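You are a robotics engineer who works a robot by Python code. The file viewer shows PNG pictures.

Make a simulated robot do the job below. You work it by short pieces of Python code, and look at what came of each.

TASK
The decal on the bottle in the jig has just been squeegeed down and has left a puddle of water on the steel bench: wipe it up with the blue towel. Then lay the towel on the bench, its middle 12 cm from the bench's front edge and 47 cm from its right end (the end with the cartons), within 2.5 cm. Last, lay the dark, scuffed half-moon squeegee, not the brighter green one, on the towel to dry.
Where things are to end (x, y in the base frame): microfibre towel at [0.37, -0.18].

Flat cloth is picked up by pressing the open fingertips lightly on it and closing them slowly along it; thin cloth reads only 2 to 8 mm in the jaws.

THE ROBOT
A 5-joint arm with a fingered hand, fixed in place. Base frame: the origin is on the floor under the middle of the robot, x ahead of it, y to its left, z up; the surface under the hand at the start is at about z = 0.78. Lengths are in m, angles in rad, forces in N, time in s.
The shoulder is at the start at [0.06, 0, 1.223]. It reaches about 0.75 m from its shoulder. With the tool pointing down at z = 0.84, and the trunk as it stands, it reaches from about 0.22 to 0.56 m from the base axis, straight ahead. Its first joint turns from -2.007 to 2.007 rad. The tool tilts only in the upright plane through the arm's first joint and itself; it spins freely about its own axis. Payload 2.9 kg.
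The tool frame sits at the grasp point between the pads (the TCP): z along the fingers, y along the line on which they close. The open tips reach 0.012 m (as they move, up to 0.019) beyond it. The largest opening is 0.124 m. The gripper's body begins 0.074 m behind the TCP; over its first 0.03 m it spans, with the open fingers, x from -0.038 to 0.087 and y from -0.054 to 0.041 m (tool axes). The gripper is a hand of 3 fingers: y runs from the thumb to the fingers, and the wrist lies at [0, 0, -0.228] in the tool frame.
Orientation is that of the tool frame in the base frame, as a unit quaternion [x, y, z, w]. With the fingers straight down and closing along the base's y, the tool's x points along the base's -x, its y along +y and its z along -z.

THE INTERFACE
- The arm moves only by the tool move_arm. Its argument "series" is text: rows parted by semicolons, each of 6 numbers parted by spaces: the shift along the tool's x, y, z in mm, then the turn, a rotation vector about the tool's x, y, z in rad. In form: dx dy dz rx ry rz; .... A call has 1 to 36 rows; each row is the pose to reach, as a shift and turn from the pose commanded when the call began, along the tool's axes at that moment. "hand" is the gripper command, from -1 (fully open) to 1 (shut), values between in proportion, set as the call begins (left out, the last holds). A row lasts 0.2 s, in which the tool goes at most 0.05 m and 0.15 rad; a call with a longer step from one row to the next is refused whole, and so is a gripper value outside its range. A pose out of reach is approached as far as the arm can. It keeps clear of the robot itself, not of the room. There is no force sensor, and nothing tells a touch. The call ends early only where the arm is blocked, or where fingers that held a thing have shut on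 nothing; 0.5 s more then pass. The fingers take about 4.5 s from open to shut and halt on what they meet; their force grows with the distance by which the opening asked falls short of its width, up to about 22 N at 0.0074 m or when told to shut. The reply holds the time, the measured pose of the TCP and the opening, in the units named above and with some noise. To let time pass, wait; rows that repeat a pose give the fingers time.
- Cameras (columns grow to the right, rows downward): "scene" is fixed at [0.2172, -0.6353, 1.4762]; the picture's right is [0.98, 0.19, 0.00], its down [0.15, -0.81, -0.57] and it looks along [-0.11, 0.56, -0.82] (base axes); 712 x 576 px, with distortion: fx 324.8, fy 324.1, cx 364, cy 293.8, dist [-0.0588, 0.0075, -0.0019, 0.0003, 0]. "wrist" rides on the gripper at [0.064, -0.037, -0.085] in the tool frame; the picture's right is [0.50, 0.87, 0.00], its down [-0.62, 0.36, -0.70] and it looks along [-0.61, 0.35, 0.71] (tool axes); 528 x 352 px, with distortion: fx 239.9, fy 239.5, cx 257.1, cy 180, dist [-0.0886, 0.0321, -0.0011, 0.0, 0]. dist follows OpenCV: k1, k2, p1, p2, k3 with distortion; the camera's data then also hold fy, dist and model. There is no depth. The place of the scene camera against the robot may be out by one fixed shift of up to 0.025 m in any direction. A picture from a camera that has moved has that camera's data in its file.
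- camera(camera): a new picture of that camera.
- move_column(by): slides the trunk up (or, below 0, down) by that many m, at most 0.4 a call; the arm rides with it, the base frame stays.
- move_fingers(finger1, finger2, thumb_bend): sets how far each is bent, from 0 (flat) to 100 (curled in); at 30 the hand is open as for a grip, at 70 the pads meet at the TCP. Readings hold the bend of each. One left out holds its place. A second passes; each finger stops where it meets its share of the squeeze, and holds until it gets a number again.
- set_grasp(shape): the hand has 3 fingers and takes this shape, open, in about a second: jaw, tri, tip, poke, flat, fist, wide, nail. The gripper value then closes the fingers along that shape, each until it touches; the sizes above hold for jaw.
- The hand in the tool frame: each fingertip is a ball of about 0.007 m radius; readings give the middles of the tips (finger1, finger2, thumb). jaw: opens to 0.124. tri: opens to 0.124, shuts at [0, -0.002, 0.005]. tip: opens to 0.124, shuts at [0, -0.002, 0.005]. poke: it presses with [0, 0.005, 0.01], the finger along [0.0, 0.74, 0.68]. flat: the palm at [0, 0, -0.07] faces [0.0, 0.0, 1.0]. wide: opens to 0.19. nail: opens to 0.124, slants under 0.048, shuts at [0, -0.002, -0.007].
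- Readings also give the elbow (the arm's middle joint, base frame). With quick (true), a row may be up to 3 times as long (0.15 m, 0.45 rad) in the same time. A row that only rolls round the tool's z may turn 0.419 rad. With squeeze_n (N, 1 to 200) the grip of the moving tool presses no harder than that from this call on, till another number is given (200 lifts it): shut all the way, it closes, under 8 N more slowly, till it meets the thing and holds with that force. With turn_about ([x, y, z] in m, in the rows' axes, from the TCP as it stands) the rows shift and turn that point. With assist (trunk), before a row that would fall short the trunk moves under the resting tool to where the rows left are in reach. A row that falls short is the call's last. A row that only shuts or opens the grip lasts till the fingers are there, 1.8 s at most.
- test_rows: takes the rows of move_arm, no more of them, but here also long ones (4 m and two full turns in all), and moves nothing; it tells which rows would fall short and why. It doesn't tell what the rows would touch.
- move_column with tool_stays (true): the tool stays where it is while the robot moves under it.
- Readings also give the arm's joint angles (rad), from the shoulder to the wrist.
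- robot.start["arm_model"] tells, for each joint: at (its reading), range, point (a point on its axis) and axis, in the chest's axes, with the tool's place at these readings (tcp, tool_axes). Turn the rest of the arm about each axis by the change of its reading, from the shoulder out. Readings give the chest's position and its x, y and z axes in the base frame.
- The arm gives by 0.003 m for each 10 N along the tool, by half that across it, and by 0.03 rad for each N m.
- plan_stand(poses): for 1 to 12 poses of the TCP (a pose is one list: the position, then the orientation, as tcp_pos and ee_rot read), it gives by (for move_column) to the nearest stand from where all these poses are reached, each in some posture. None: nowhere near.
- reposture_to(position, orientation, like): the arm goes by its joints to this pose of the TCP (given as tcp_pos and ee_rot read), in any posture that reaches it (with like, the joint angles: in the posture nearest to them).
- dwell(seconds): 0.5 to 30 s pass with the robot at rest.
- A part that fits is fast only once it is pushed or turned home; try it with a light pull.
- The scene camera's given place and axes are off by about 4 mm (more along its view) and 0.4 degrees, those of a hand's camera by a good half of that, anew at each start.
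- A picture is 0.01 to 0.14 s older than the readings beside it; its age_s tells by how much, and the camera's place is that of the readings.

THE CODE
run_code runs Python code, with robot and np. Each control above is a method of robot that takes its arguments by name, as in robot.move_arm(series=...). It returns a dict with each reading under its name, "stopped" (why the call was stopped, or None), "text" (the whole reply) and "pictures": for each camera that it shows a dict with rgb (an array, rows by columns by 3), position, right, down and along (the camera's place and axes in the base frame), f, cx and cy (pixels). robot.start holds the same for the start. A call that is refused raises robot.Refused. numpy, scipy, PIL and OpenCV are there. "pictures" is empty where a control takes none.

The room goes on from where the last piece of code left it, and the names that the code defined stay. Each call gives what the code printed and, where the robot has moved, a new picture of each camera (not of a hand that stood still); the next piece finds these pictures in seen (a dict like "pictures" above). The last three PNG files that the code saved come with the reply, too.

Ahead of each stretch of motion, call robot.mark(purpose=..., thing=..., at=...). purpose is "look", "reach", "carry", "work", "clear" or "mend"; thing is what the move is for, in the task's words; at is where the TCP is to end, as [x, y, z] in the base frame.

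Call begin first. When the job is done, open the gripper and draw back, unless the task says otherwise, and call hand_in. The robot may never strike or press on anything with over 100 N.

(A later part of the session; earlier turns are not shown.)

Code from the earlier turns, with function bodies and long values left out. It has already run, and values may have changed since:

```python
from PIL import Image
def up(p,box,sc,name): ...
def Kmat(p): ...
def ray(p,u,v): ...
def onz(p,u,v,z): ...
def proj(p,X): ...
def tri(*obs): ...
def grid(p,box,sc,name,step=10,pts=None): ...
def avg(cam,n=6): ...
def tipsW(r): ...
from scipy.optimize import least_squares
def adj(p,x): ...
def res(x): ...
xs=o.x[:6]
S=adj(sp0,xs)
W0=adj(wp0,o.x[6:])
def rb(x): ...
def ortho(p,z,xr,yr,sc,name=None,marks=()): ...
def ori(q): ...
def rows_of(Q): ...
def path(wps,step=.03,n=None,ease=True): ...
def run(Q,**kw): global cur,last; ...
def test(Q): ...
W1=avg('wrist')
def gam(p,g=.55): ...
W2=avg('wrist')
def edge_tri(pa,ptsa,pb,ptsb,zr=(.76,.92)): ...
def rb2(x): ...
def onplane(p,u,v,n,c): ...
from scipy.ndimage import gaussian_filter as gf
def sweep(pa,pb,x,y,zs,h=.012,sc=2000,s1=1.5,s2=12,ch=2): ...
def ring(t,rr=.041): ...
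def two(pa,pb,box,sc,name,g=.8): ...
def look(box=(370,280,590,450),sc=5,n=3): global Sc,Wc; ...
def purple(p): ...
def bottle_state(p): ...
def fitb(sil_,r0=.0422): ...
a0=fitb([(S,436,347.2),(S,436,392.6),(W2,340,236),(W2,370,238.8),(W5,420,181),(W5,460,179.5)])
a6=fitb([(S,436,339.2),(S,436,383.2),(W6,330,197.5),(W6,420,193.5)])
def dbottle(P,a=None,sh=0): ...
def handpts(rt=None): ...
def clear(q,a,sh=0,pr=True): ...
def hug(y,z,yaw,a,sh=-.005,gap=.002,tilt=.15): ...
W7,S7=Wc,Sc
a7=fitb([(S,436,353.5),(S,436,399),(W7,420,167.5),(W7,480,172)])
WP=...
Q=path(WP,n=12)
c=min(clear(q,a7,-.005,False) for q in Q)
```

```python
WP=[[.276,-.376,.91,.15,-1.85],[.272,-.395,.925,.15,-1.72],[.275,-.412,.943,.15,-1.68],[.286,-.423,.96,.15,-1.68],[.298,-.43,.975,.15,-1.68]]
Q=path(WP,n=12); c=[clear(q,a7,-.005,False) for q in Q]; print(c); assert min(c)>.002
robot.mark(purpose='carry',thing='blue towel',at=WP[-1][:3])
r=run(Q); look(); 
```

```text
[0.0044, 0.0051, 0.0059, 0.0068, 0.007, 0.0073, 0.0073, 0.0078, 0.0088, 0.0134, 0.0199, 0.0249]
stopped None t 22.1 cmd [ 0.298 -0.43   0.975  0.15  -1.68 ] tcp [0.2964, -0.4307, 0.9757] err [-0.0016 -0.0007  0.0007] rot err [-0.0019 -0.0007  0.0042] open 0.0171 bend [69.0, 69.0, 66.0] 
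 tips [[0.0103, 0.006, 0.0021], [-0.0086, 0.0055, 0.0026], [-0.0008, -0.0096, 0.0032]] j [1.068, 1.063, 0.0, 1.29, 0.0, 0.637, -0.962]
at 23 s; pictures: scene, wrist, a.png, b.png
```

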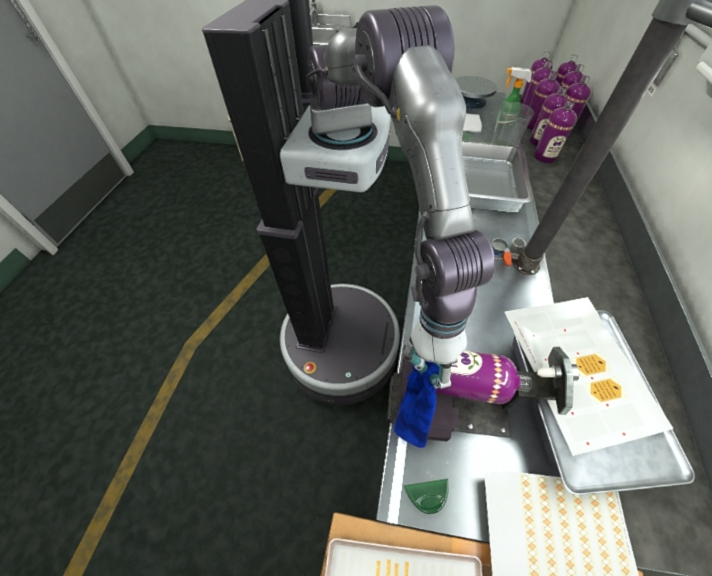

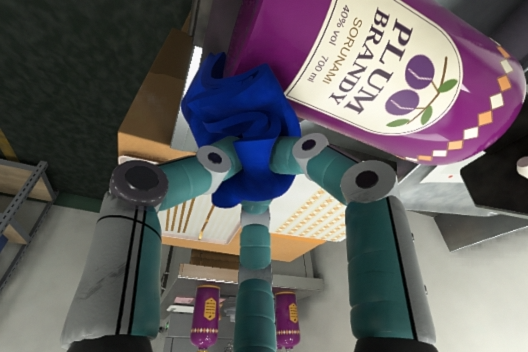

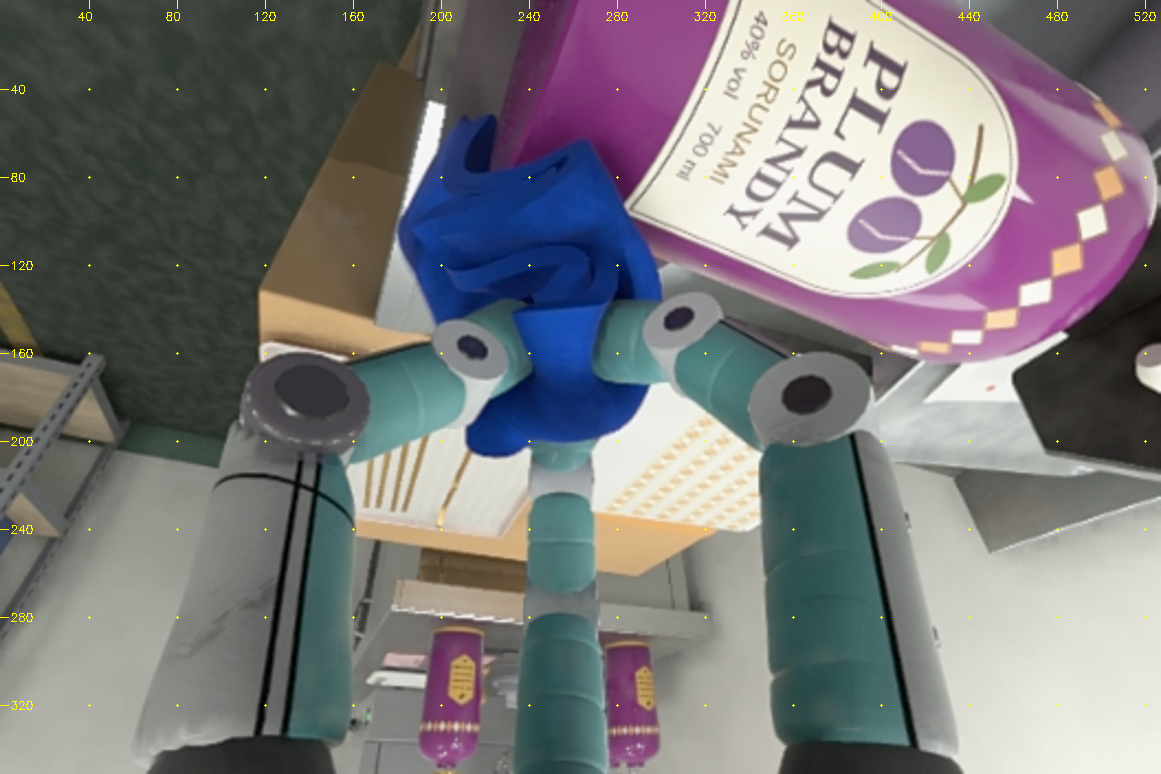

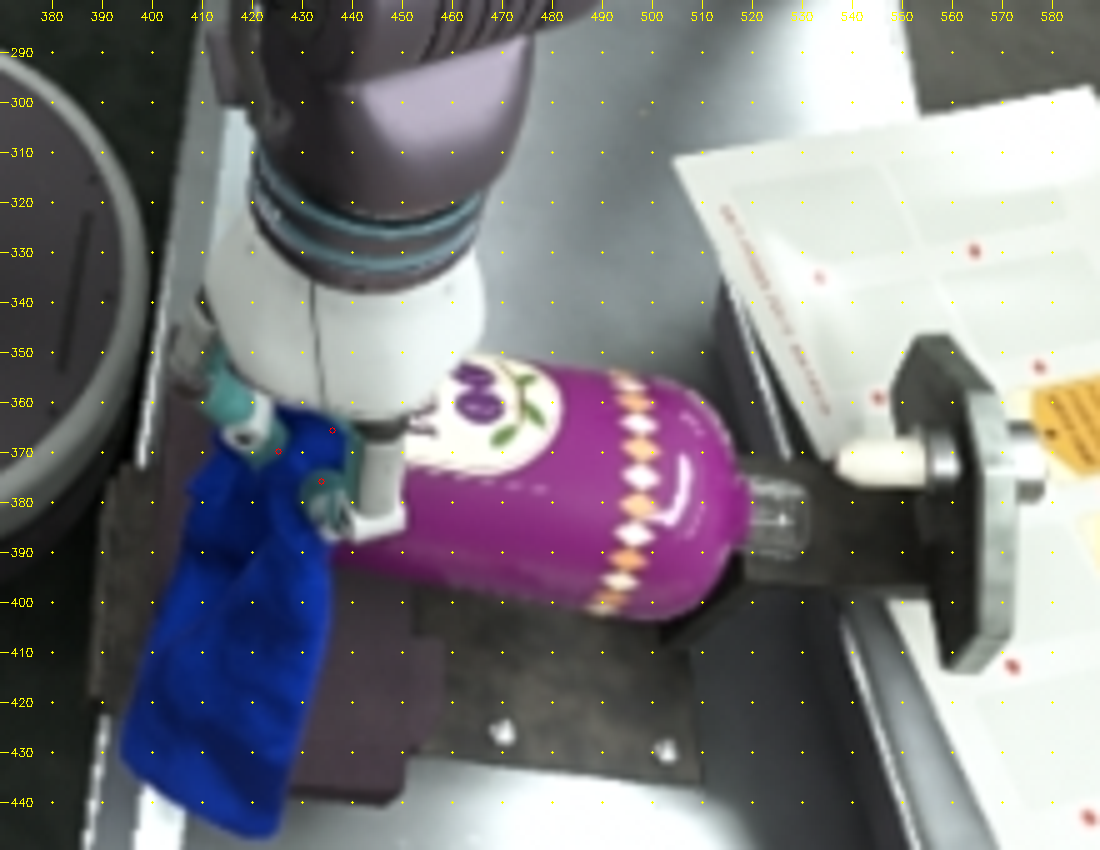

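```python
W8=avg('wrist',6); S8=adj(avg('scene',12),xs)
grid(gam(W8,.55),(160,0,320,140),7,'a.png')
grid(gam(S8,.55),(385,340,560,450),7,'b.png')
print('leaf',tri((S8,478.3,364.5),(W8,422,124)))
print('leaf2',tri((S8,467.5,368.7),(W8,386,124.5)))
print('plum',tri((S8,465.5,361),(W8,401,101)))
def fitfree(sil_,x0=[-.4,.9,0,0],r0=.0415):
    def f(x):
        a=np.array([1,x[2],x[3]]); a/=np.linalg.norm(a); out=[]
        for p,u,v in sil_:
            o_,d=ray(p,u,v); n=np.cross(a,d); n/=np.linalg.norm(n); out.append(abs((o_-np.array([.4,x[0],x[1]]))@n)-r0)
        return out
    o_=least_squares(f,x0); print(o_.x,o_.fun); a=np.array([1,*o_.x[2:]]); return np.array([.4,*o_.x[:2]]),a/np.linalg.norm(a)
c8,a8=fitfree([(S8,440,393.5),(S8,490,402.7),(S8,470,350.5),(S8,495,354),(W8,305,118),(W8,390,154),(W8,440,3),(W8,490,35)])
```

```text
leaf (array([ 0.3811, -0.3928,  0.9443]), [0.0008524674510439676, 0.0008524674510438633])
leaf2 (array([ 0.3634, -0.4028,  0.9425]), [0.0012236514796261171, 0.0012236514796262574])
plum (array([ 0.36  , -0.3883,  0.941 ]), [0.0010388683358191326, 0.001038868335819155])
[-0.3934  0.9016  0.0121  0.0186] [0.0019 0.0049 0.0004 0.0003 0.0007 0.0025 0.0036 0.005 ]
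at 23 s; pictures: a.png, b.png
```

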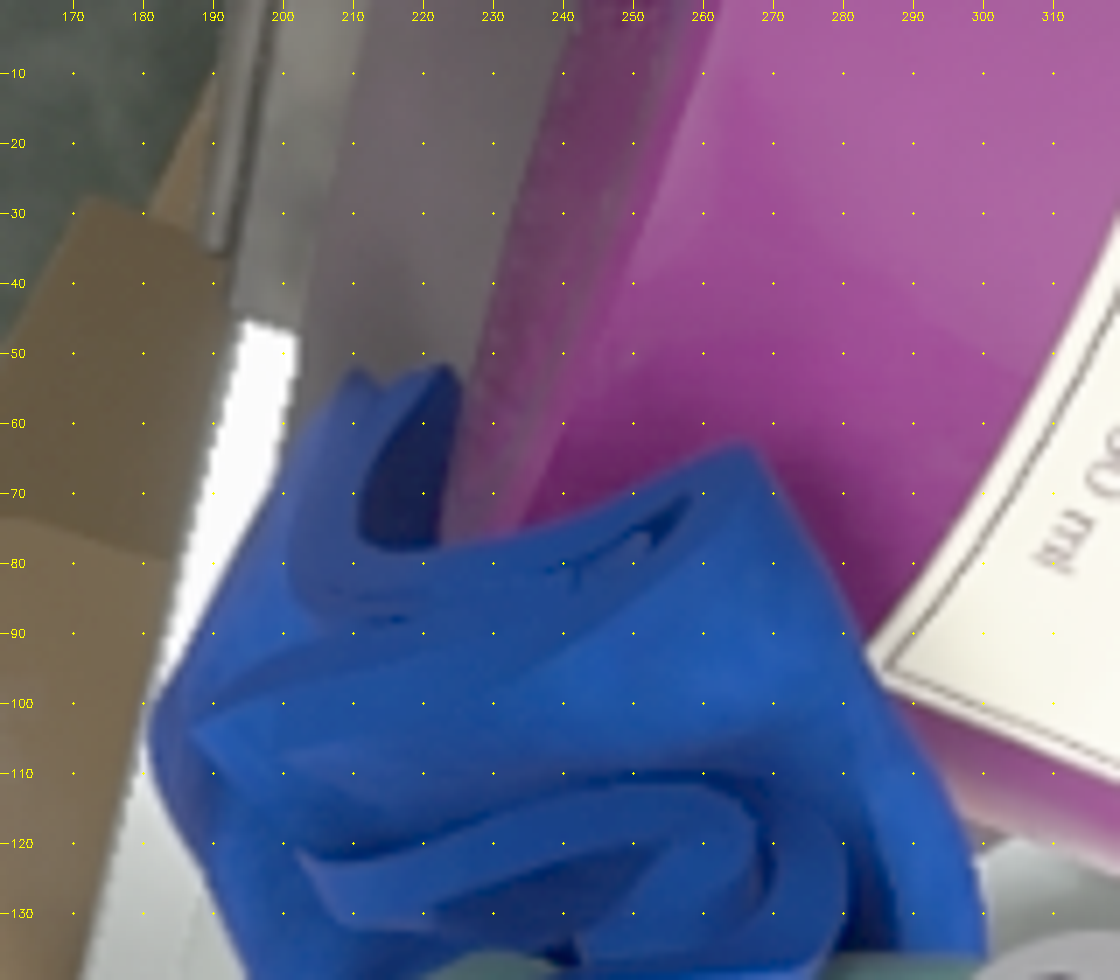

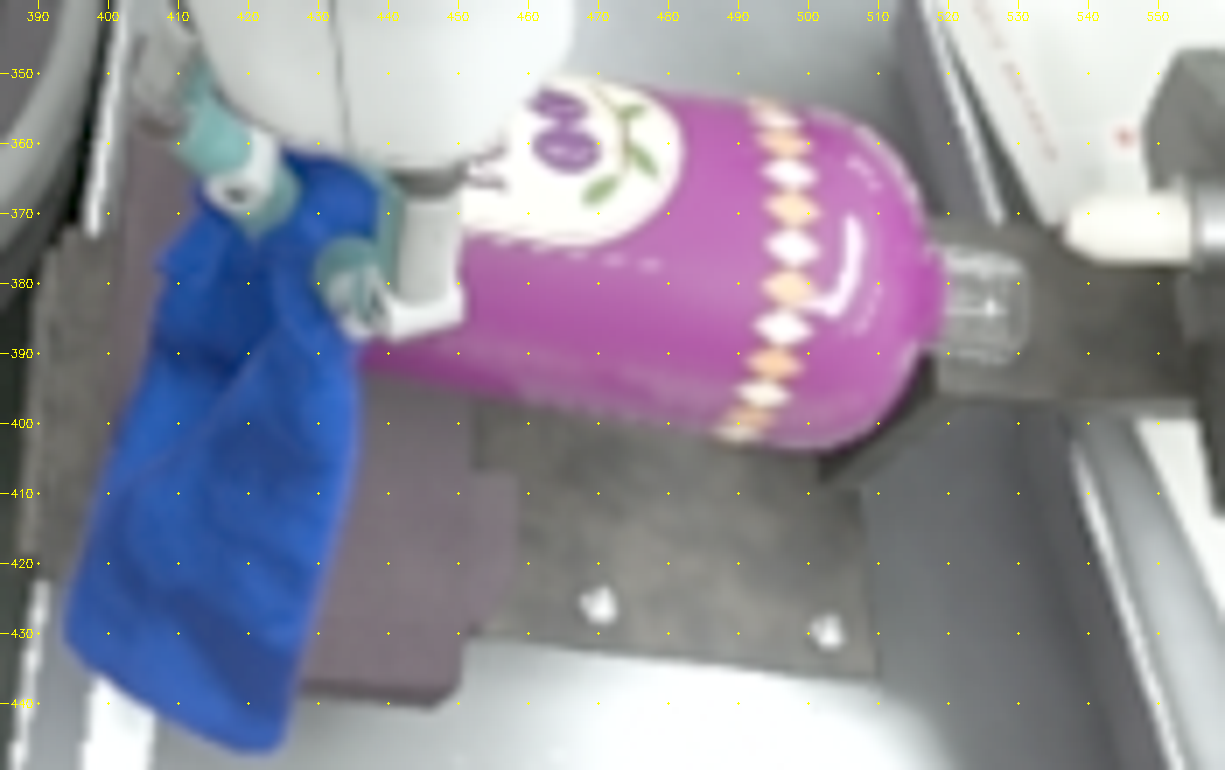

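```python
WP=[[.25,-.44,1.02,.13,-1.72],[.22,-.415,1.10,.1,-1.85],[.235,-.32,1.11,.05,-2.05],[.365,-.24,1.01,0,-2.27]]
Q=path(WP,n=18); test(Q)
robot.mark(purpose='carry',thing='blue towel',at=WP[-1][:3])
r=run(Q); look(box=(370,230,590,450))
```

```text
every row is in reach
fingertips at the last pose, as now bent (base frame): [[0.375, -0.236, 1.009], [0.362, -0.249, 1.008], [0.357, -0.233, 1.008]]
stopped None t 26.7 cmd [ 0.365 -0.24   1.01   0.    -2.27 ] tcp [0.3638, -0.2408, 1.0085] err [-0.0012 -0.0008 -0.0015] rot err [0.0028 0.0035 0.0065] open 0.0161 bend [69.0, 69.0, 66.0] 
 tips [[0.0099, 0.0051, 0.0017], [-0.0086, 0.0055, 0.0026], [-0.0001, -0.0094, 0.0038]] j [0.67, 0.796, 0.0, 1.744, 0.0, 0.606, 0.023]
at 28 s; pictures: scene, wrist, a.png, b.png
```

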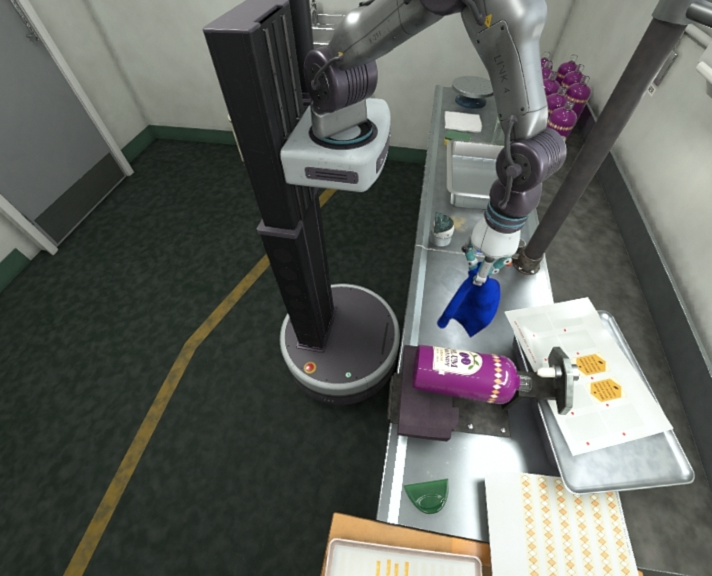

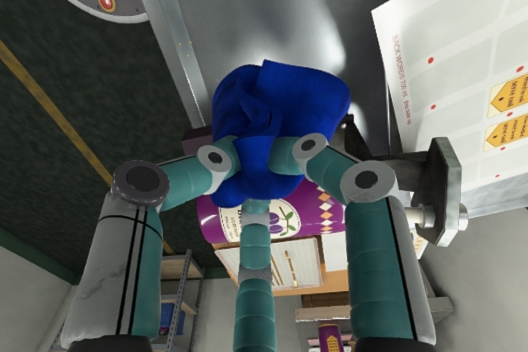

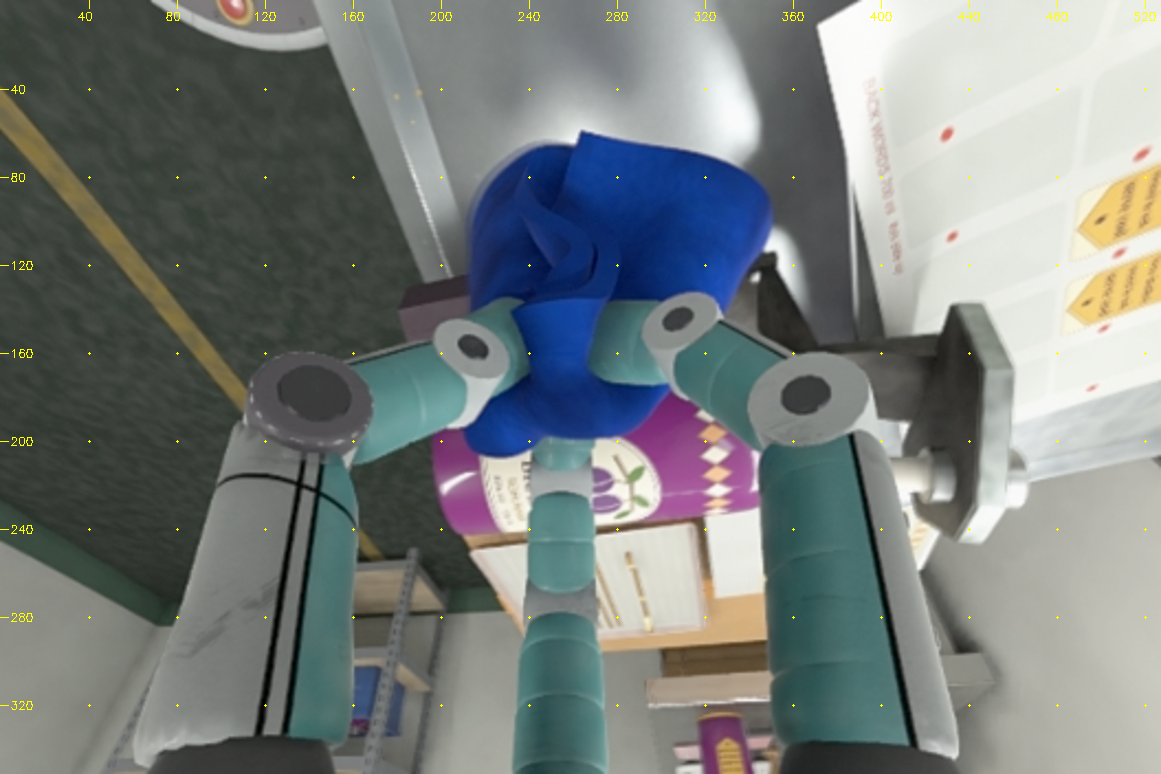

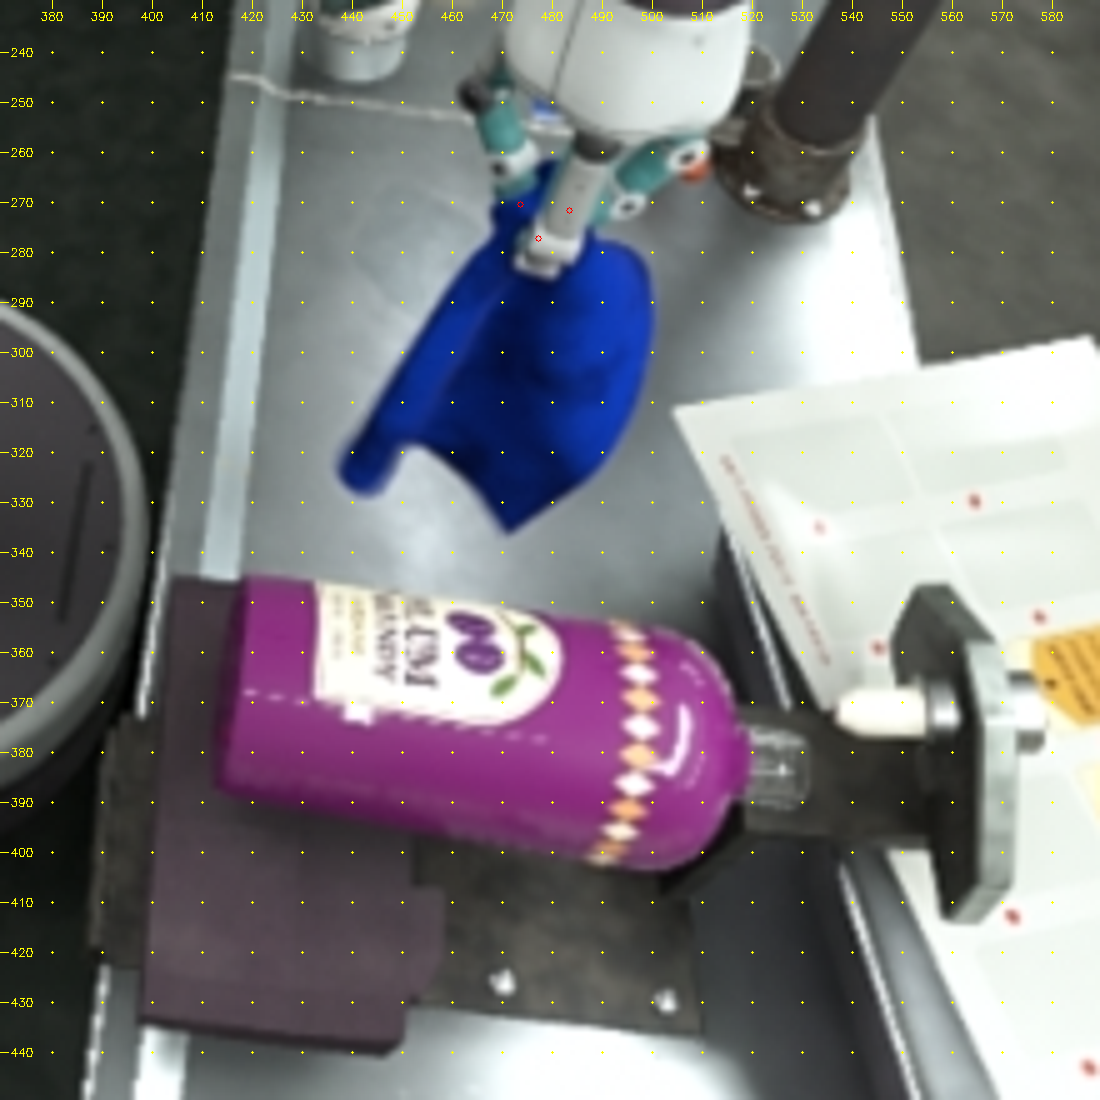

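```python
W9,S9=Wc,Sc
WP=[[.365,-.228,.96,0,-2.27],[.362,-.17,.905,0,-2.27],[.356,-.125,.84,0,-2.27],[.352,-.112,.803,0,-2.27]]
Q=path(WP,n=13)
robot.mark(purpose='carry',thing='blue towel',at=WP[-1][:3])
r=run(Q); look(box=(390,210,560,380),sc=6)
```

```text
stopped None t 31.0 cmd [ 0.352 -0.112  0.803  0.    -2.27 ] tcp [0.3538, -0.1102, 0.8033] err [0.0018 0.0018 0.0003] rot err [0.001  0.0027 0.002 ] open 0.0161 bend [69.0, 69.0, 66.0] 
 tips [[0.0099, 0.0051, 0.0017], [-0.0086, 0.0055, 0.0026], [-0.0001, -0.0094, 0.0038]] j [0.361, 1.335, 0.0, 1.862, 0.0, -0.056, 0.337]
at 31 s; pictures: scene, wrist, a.png, b.png
```

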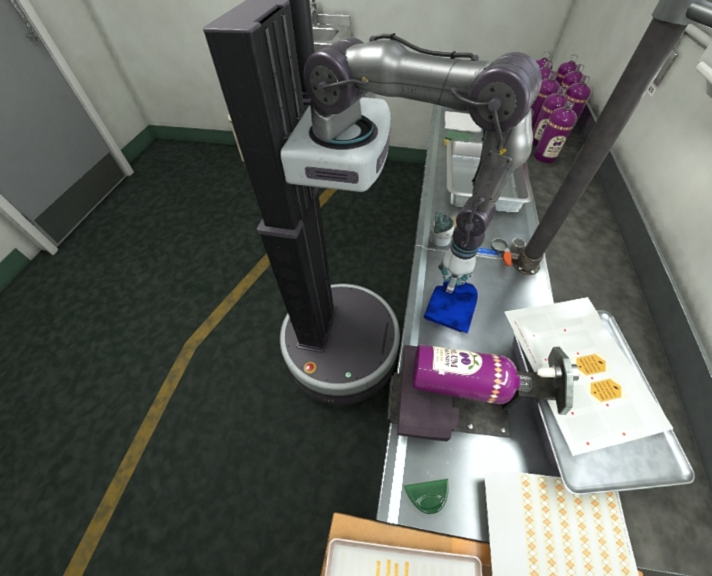

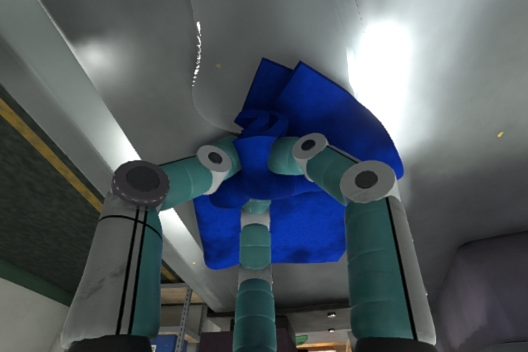

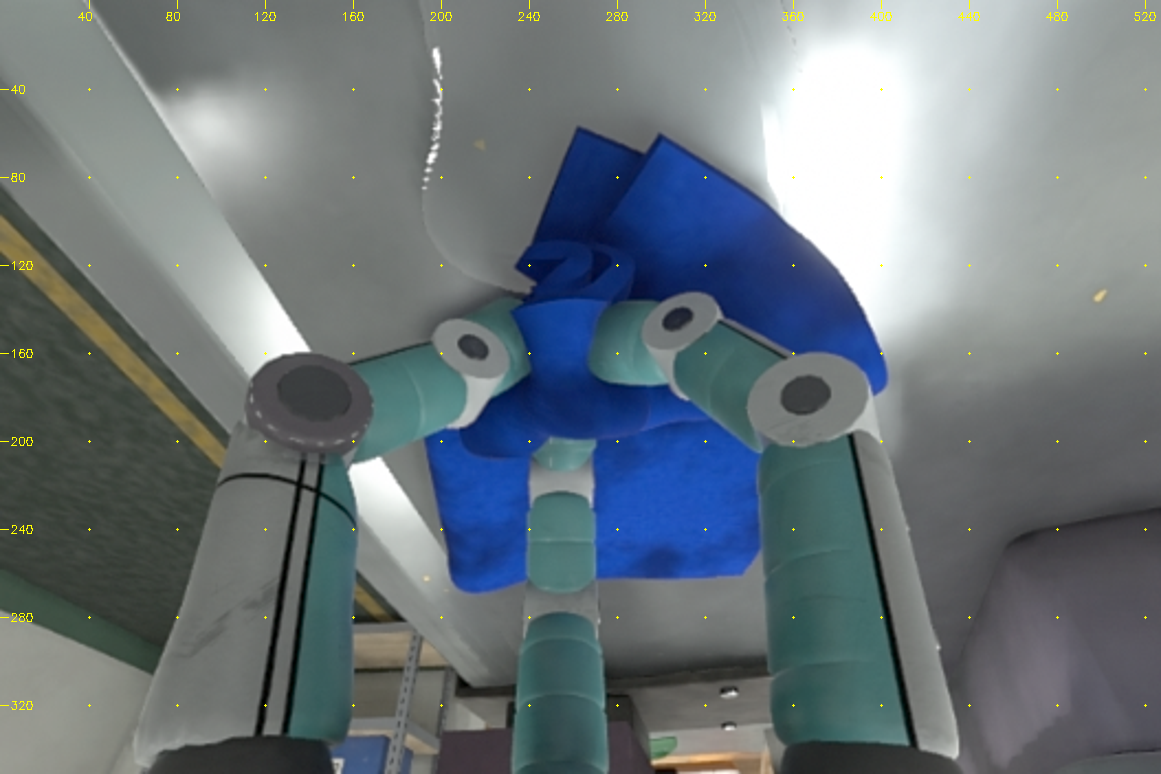

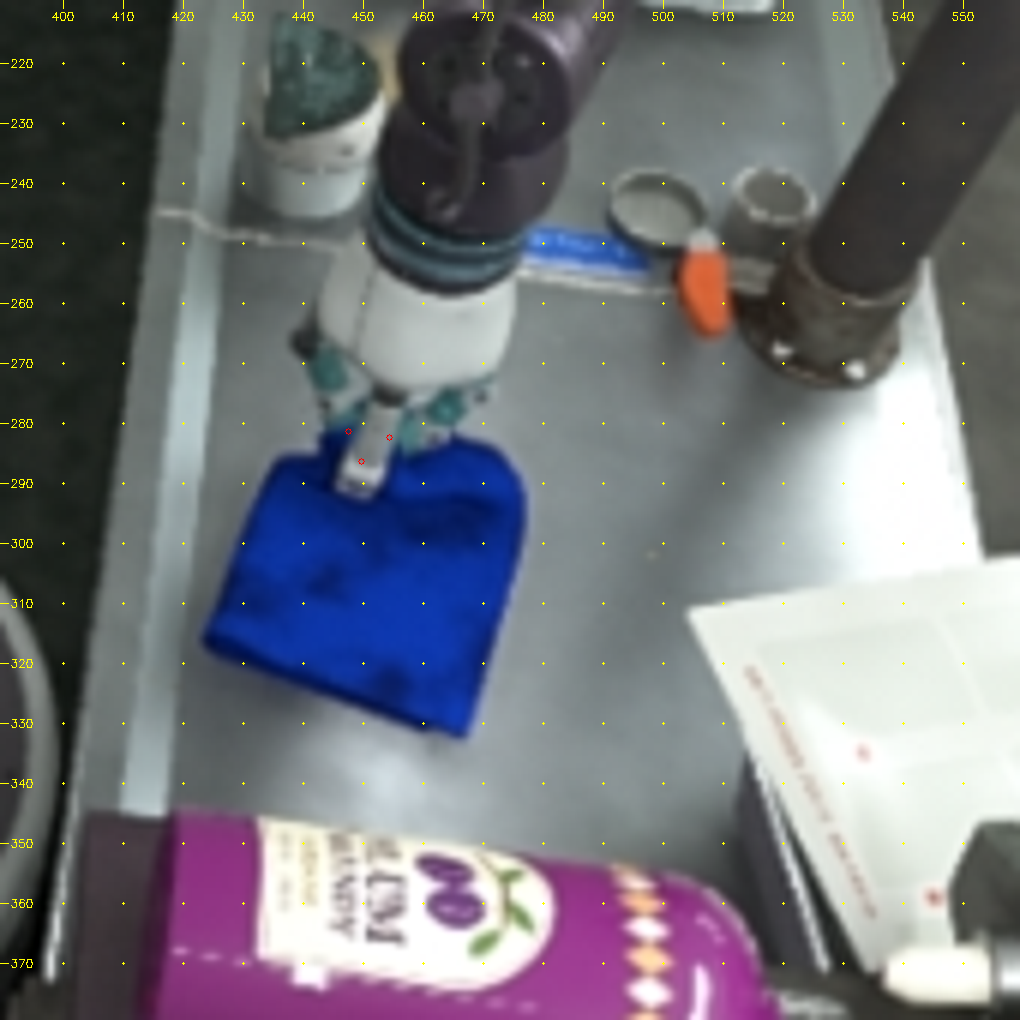

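```python
W10,S10=Wc,Sc
print(tri((W10,499,133.5),(W0,244,117.8)),tri((W10,499,133.5),(S,498,301.9)),tri((W10,217,65),(W0,316,68)),tri((W10,193.5,262),(W2,252,17)),tri((W10,193.5,262),(W1,303.5,55)))
ortho(W10,.78,(.25,.5),(-.3,0),3300,'a.png')
print(tri((W10,203,266),(S10,423.5,316)),tri((W10,338,260),(S10,467,332.5)))
```

```text
(array([ 0.4869, -0.1308,  0.7774]), [0.0012513780453351424, 0.0012513780453349643]) (array([ 0.4838, -0.1291,  0.7791]), [0.00206243423866736, 0.0020624342386675177]) (array([ 0.3439, -0.0716,  0.7756]), [0.0019645745057686966, 0.0019645745057686867]) (array([ 0.281 , -0.2257,  0.7889]), [0.005568128210060721, 0.005568128210060752]) (array([ 0.2785, -0.2326,  0.7853]), [0.006375310834199257, 0.006375310834199227])
(array([ 0.2911, -0.2175,  0.7962]), [0.0027543541569553472, 0.002754354156955208]) (array([ 0.4012, -0.2411,  0.7889]), [0.0009159677719356901, 0.0009159677719357698])
at 31 s; pictures: a.png
```

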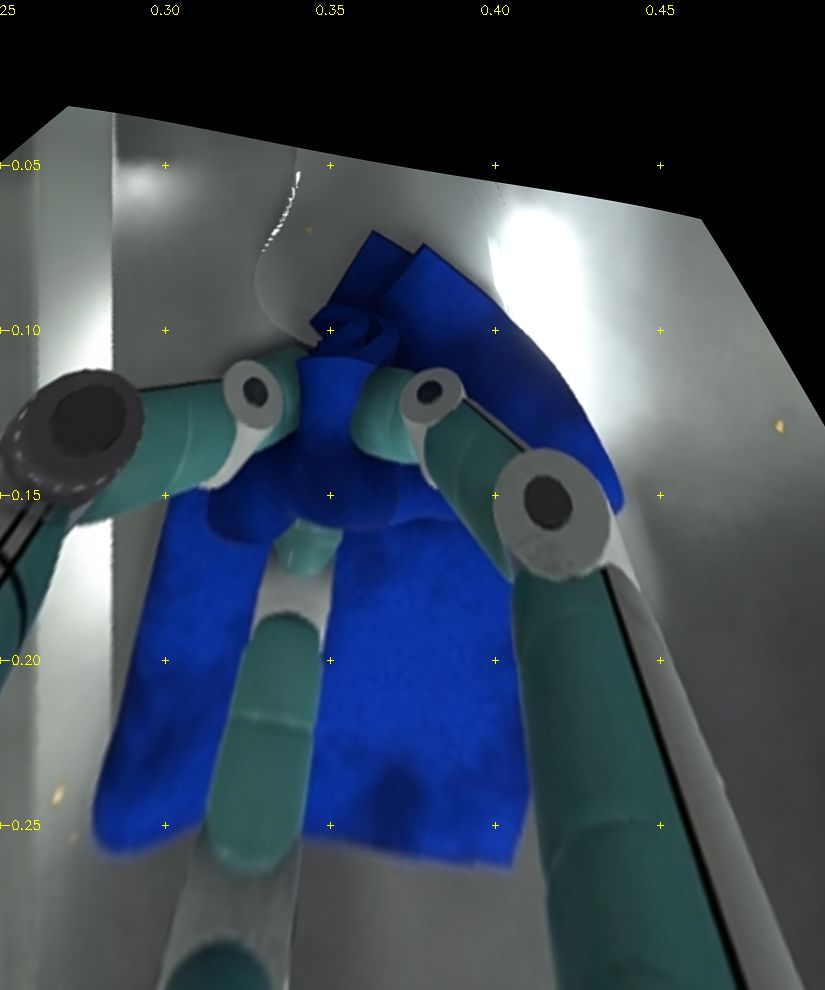

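```python
robot.mark(purpose='work',thing='puddle of water',at=[.335,-.10,.794])
Y=-2.27
WP=[[.354,-.122,.7945,0,Y],[.402,-.116,.794,0,Y],[.398,-.103,.794,0,Y],[.335,-.097,.794,0,Y]]
r=run(path(WP,n=12)); look(box=(390,210,560,380),sc=6)
```

```text
stopped None t 33.8 cmd [ 0.335 -0.097  0.794  0.    -2.27 ] tcp [0.3371, -0.0961, 0.7975] err [0.0021 0.0009 0.0035] rot err [-0.0028 -0.0035  0.002 ] open 0.0159 bend [69.0, 69.0, 66.0] 
 tips [[0.0099, 0.0051, 0.0017], [-0.0086, 0.0055, 0.0026], [0.0003, -0.0102, 0.0033]] j [0.335, 1.356, 0.0, 1.946, 0.0, -0.166, 0.363]
at 34 s; pictures: scene, wrist, a.png, b.png
```

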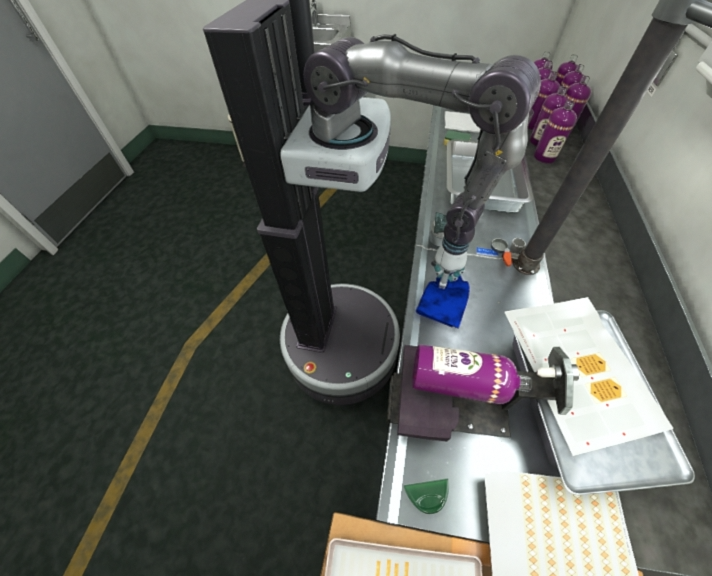

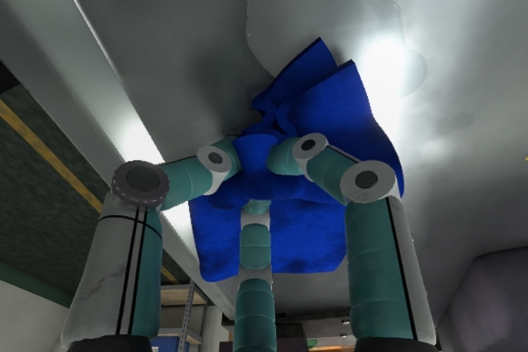

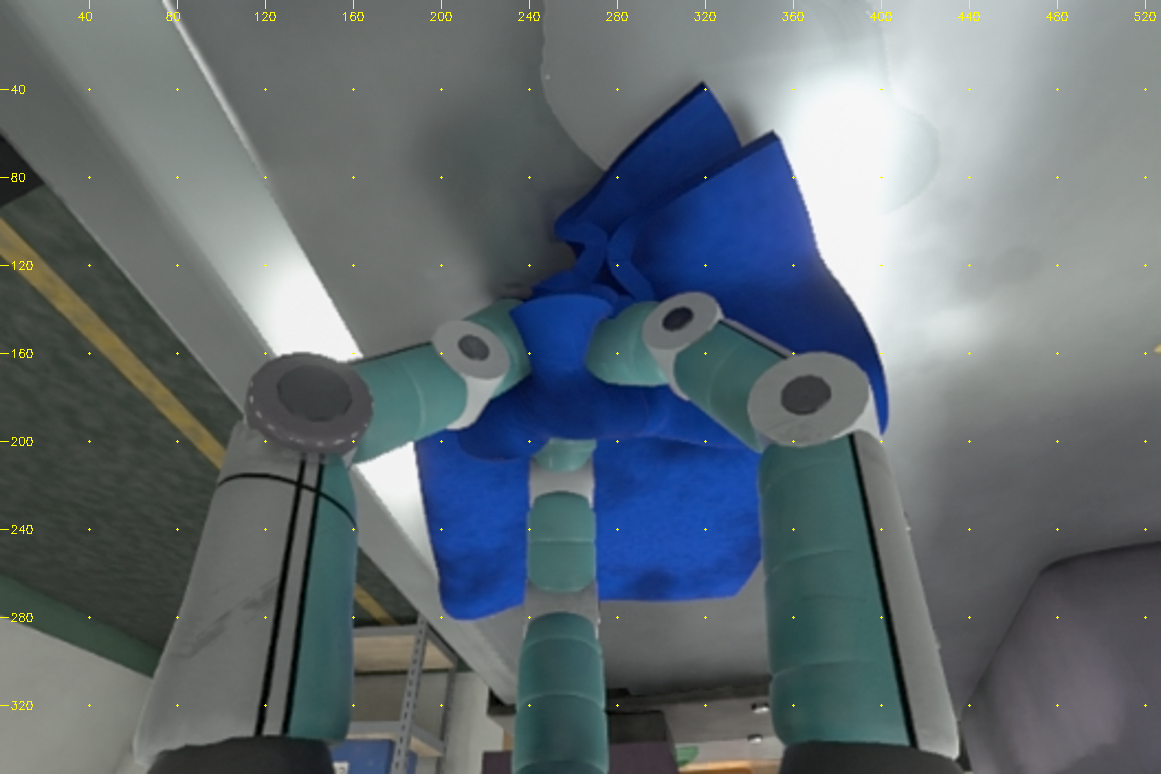

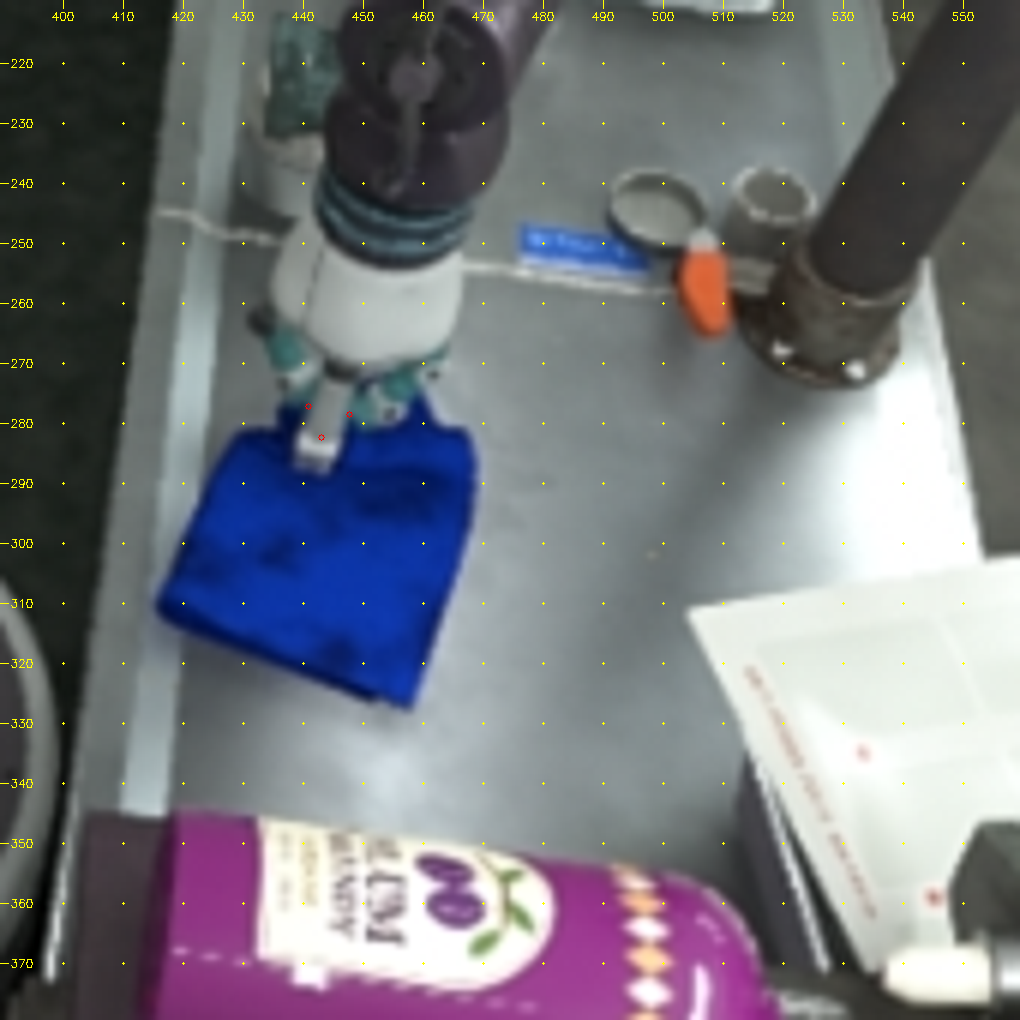

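```python
Z=.7952
robot.mark(purpose='work',thing='puddle of water',at=[.34,-.033,Z])
WP=[[.338,-.084,Z,0,Y],[.41,-.082,Z,0,Y],[.408,-.068,Z,0,Y],[.338,-.064,Z,0,Y],[.34,-.051,Z,0,Y],[.405,-.048,Z,0,Y],[.40,-.035,Z,0,Y],[.342,-.033,Z,0,Y]]
r=run(path(WP,n=28)); look(box=(390,210,560,380),sc=6)
ortho(Wc,.779,(.25,.52),(-.22,.06),3600,'c.png')
```

```text
stopped None t 39.9 cmd [ 0.342  -0.033   0.7952  0.     -2.27  ] tcp [0.3435, -0.0311, 0.7981] err [0.0015 0.0019 0.0029] rot err [ 0.      0.     -0.0006] open 0.0159 bend [70.0, 69.0, 66.0] 
 tips [[0.0089, 0.0047, 0.0012], [-0.0086, 0.0055, 0.0026], [0.0003, -0.0102, 0.0033]] j [0.112, 1.353, 0.0, 1.976, 0.0, -0.19, 0.586]
at 40 s; pictures: scene, wrist, a.png, b.png, c.png
```

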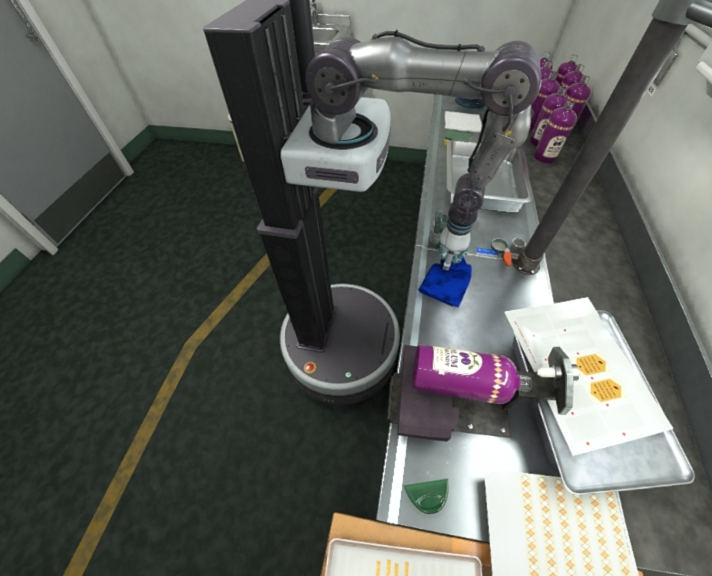

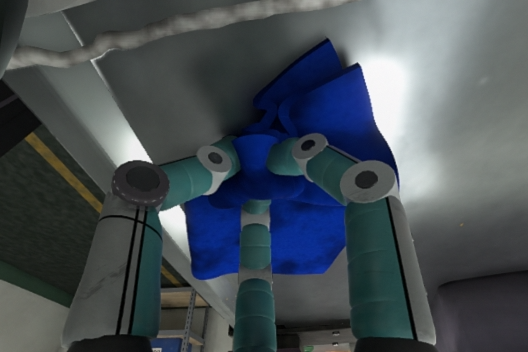

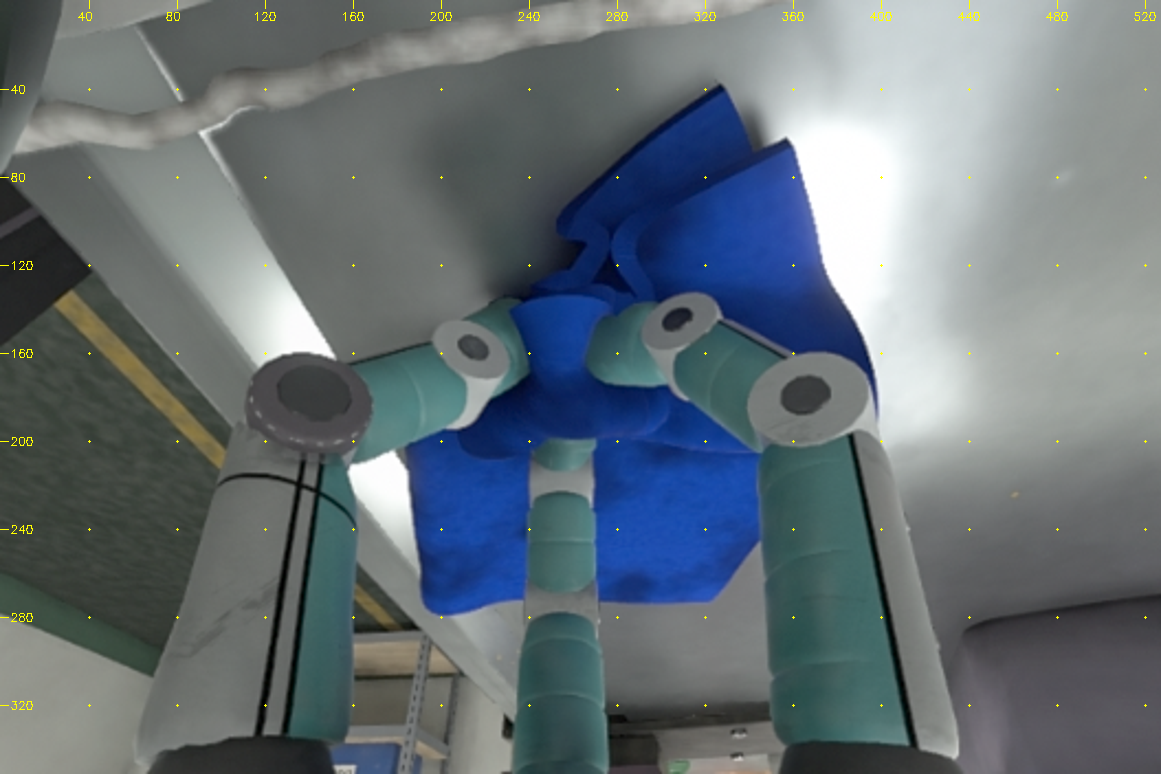

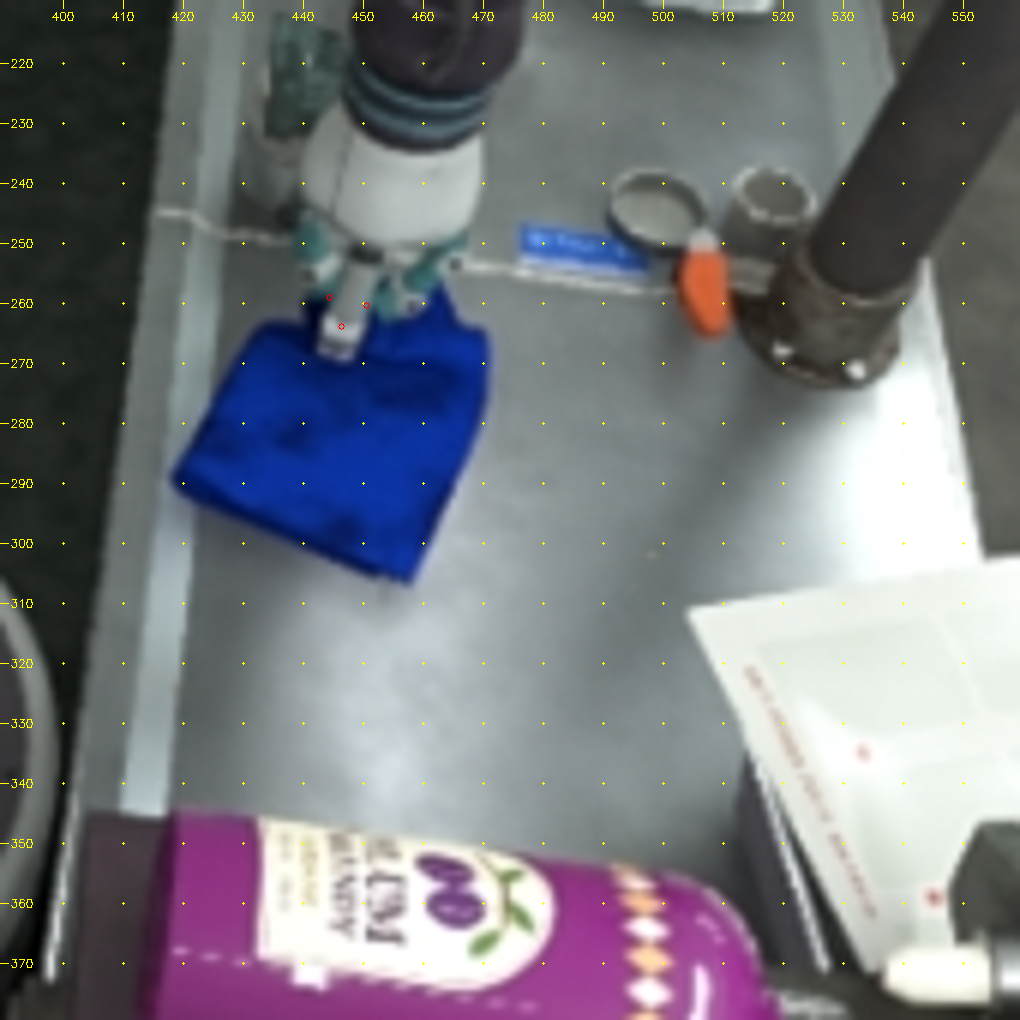

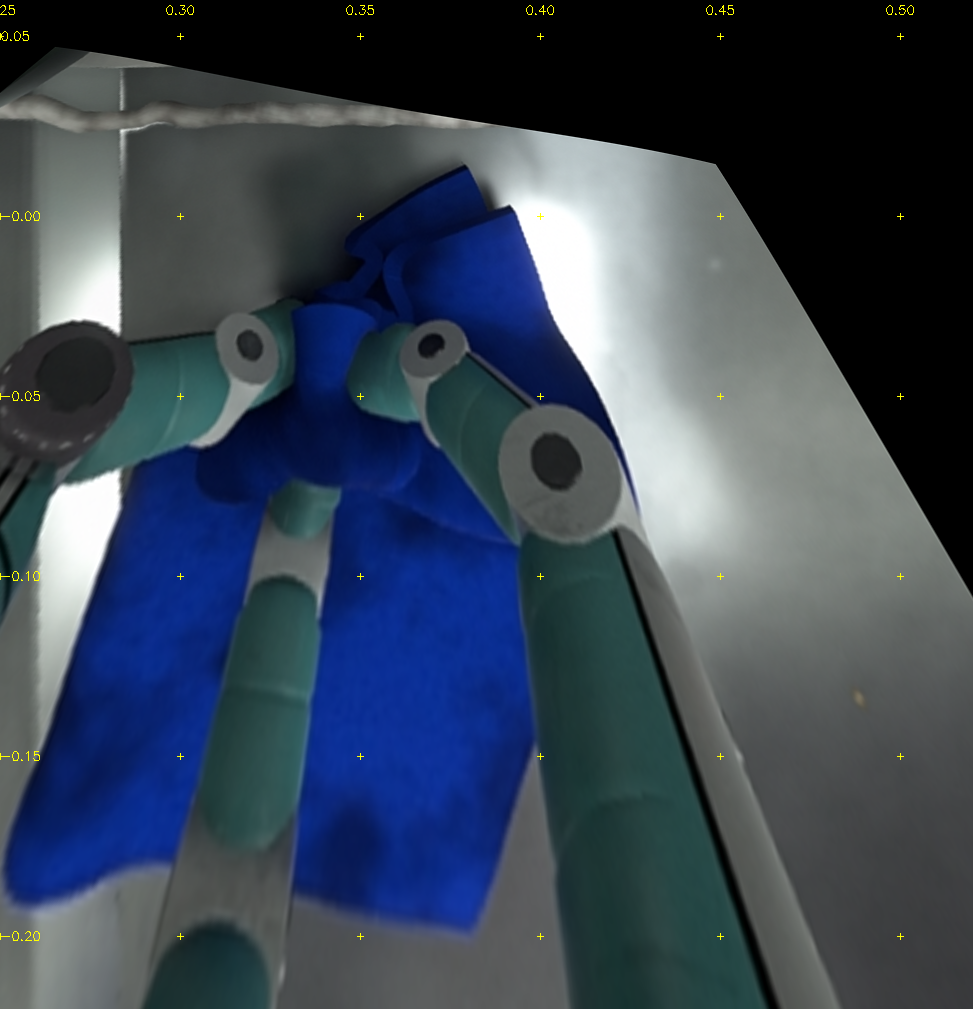

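```python
Z=.796
robot.mark(purpose='work',thing='puddle of water',at=[.345,-.095,Z])
WP=[[.40,-.06,Z,0,-2.2],[.345,-.095,Z,0,-2.12]]
r=run(path(WP,n=10)); look(box=(390,210,560,380),sc=6,n=5)
def enh(p,z,xr,yr,sc,name,k=5):
    im=ortho(p,z,xr,yr,sc).astype(float).mean(2); hp=gf(im,1.2)-gf(im,14)
    Image.fromarray(np.clip(128+k*hp+.3*(im-128),0,255).astype(np.uint8)).save(name)
enh(Wc,.779,(.27,.5),(-.16,0),4500,'c.png')
```

```text
stopped None t 42.3 cmd [ 0.345 -0.095  0.796  0.    -2.12 ] tcp [0.3462, -0.094, 0.7982] err [0.0012 0.001  0.0022] rot err [-0.0023 -0.0082 -0.0066] open 0.0159 bend [70.0, 69.0, 66.0] 
 tips [[0.0089, 0.0047, 0.0012], [-0.0086, 0.0055, 0.0026], [0.0003, -0.0102, 0.0033]] j [0.318, 1.351, 0.0, 1.915, 0.0, -0.133, 0.236]
at 42 s; pictures: scene, wrist, a.png, b.png, c.png
```

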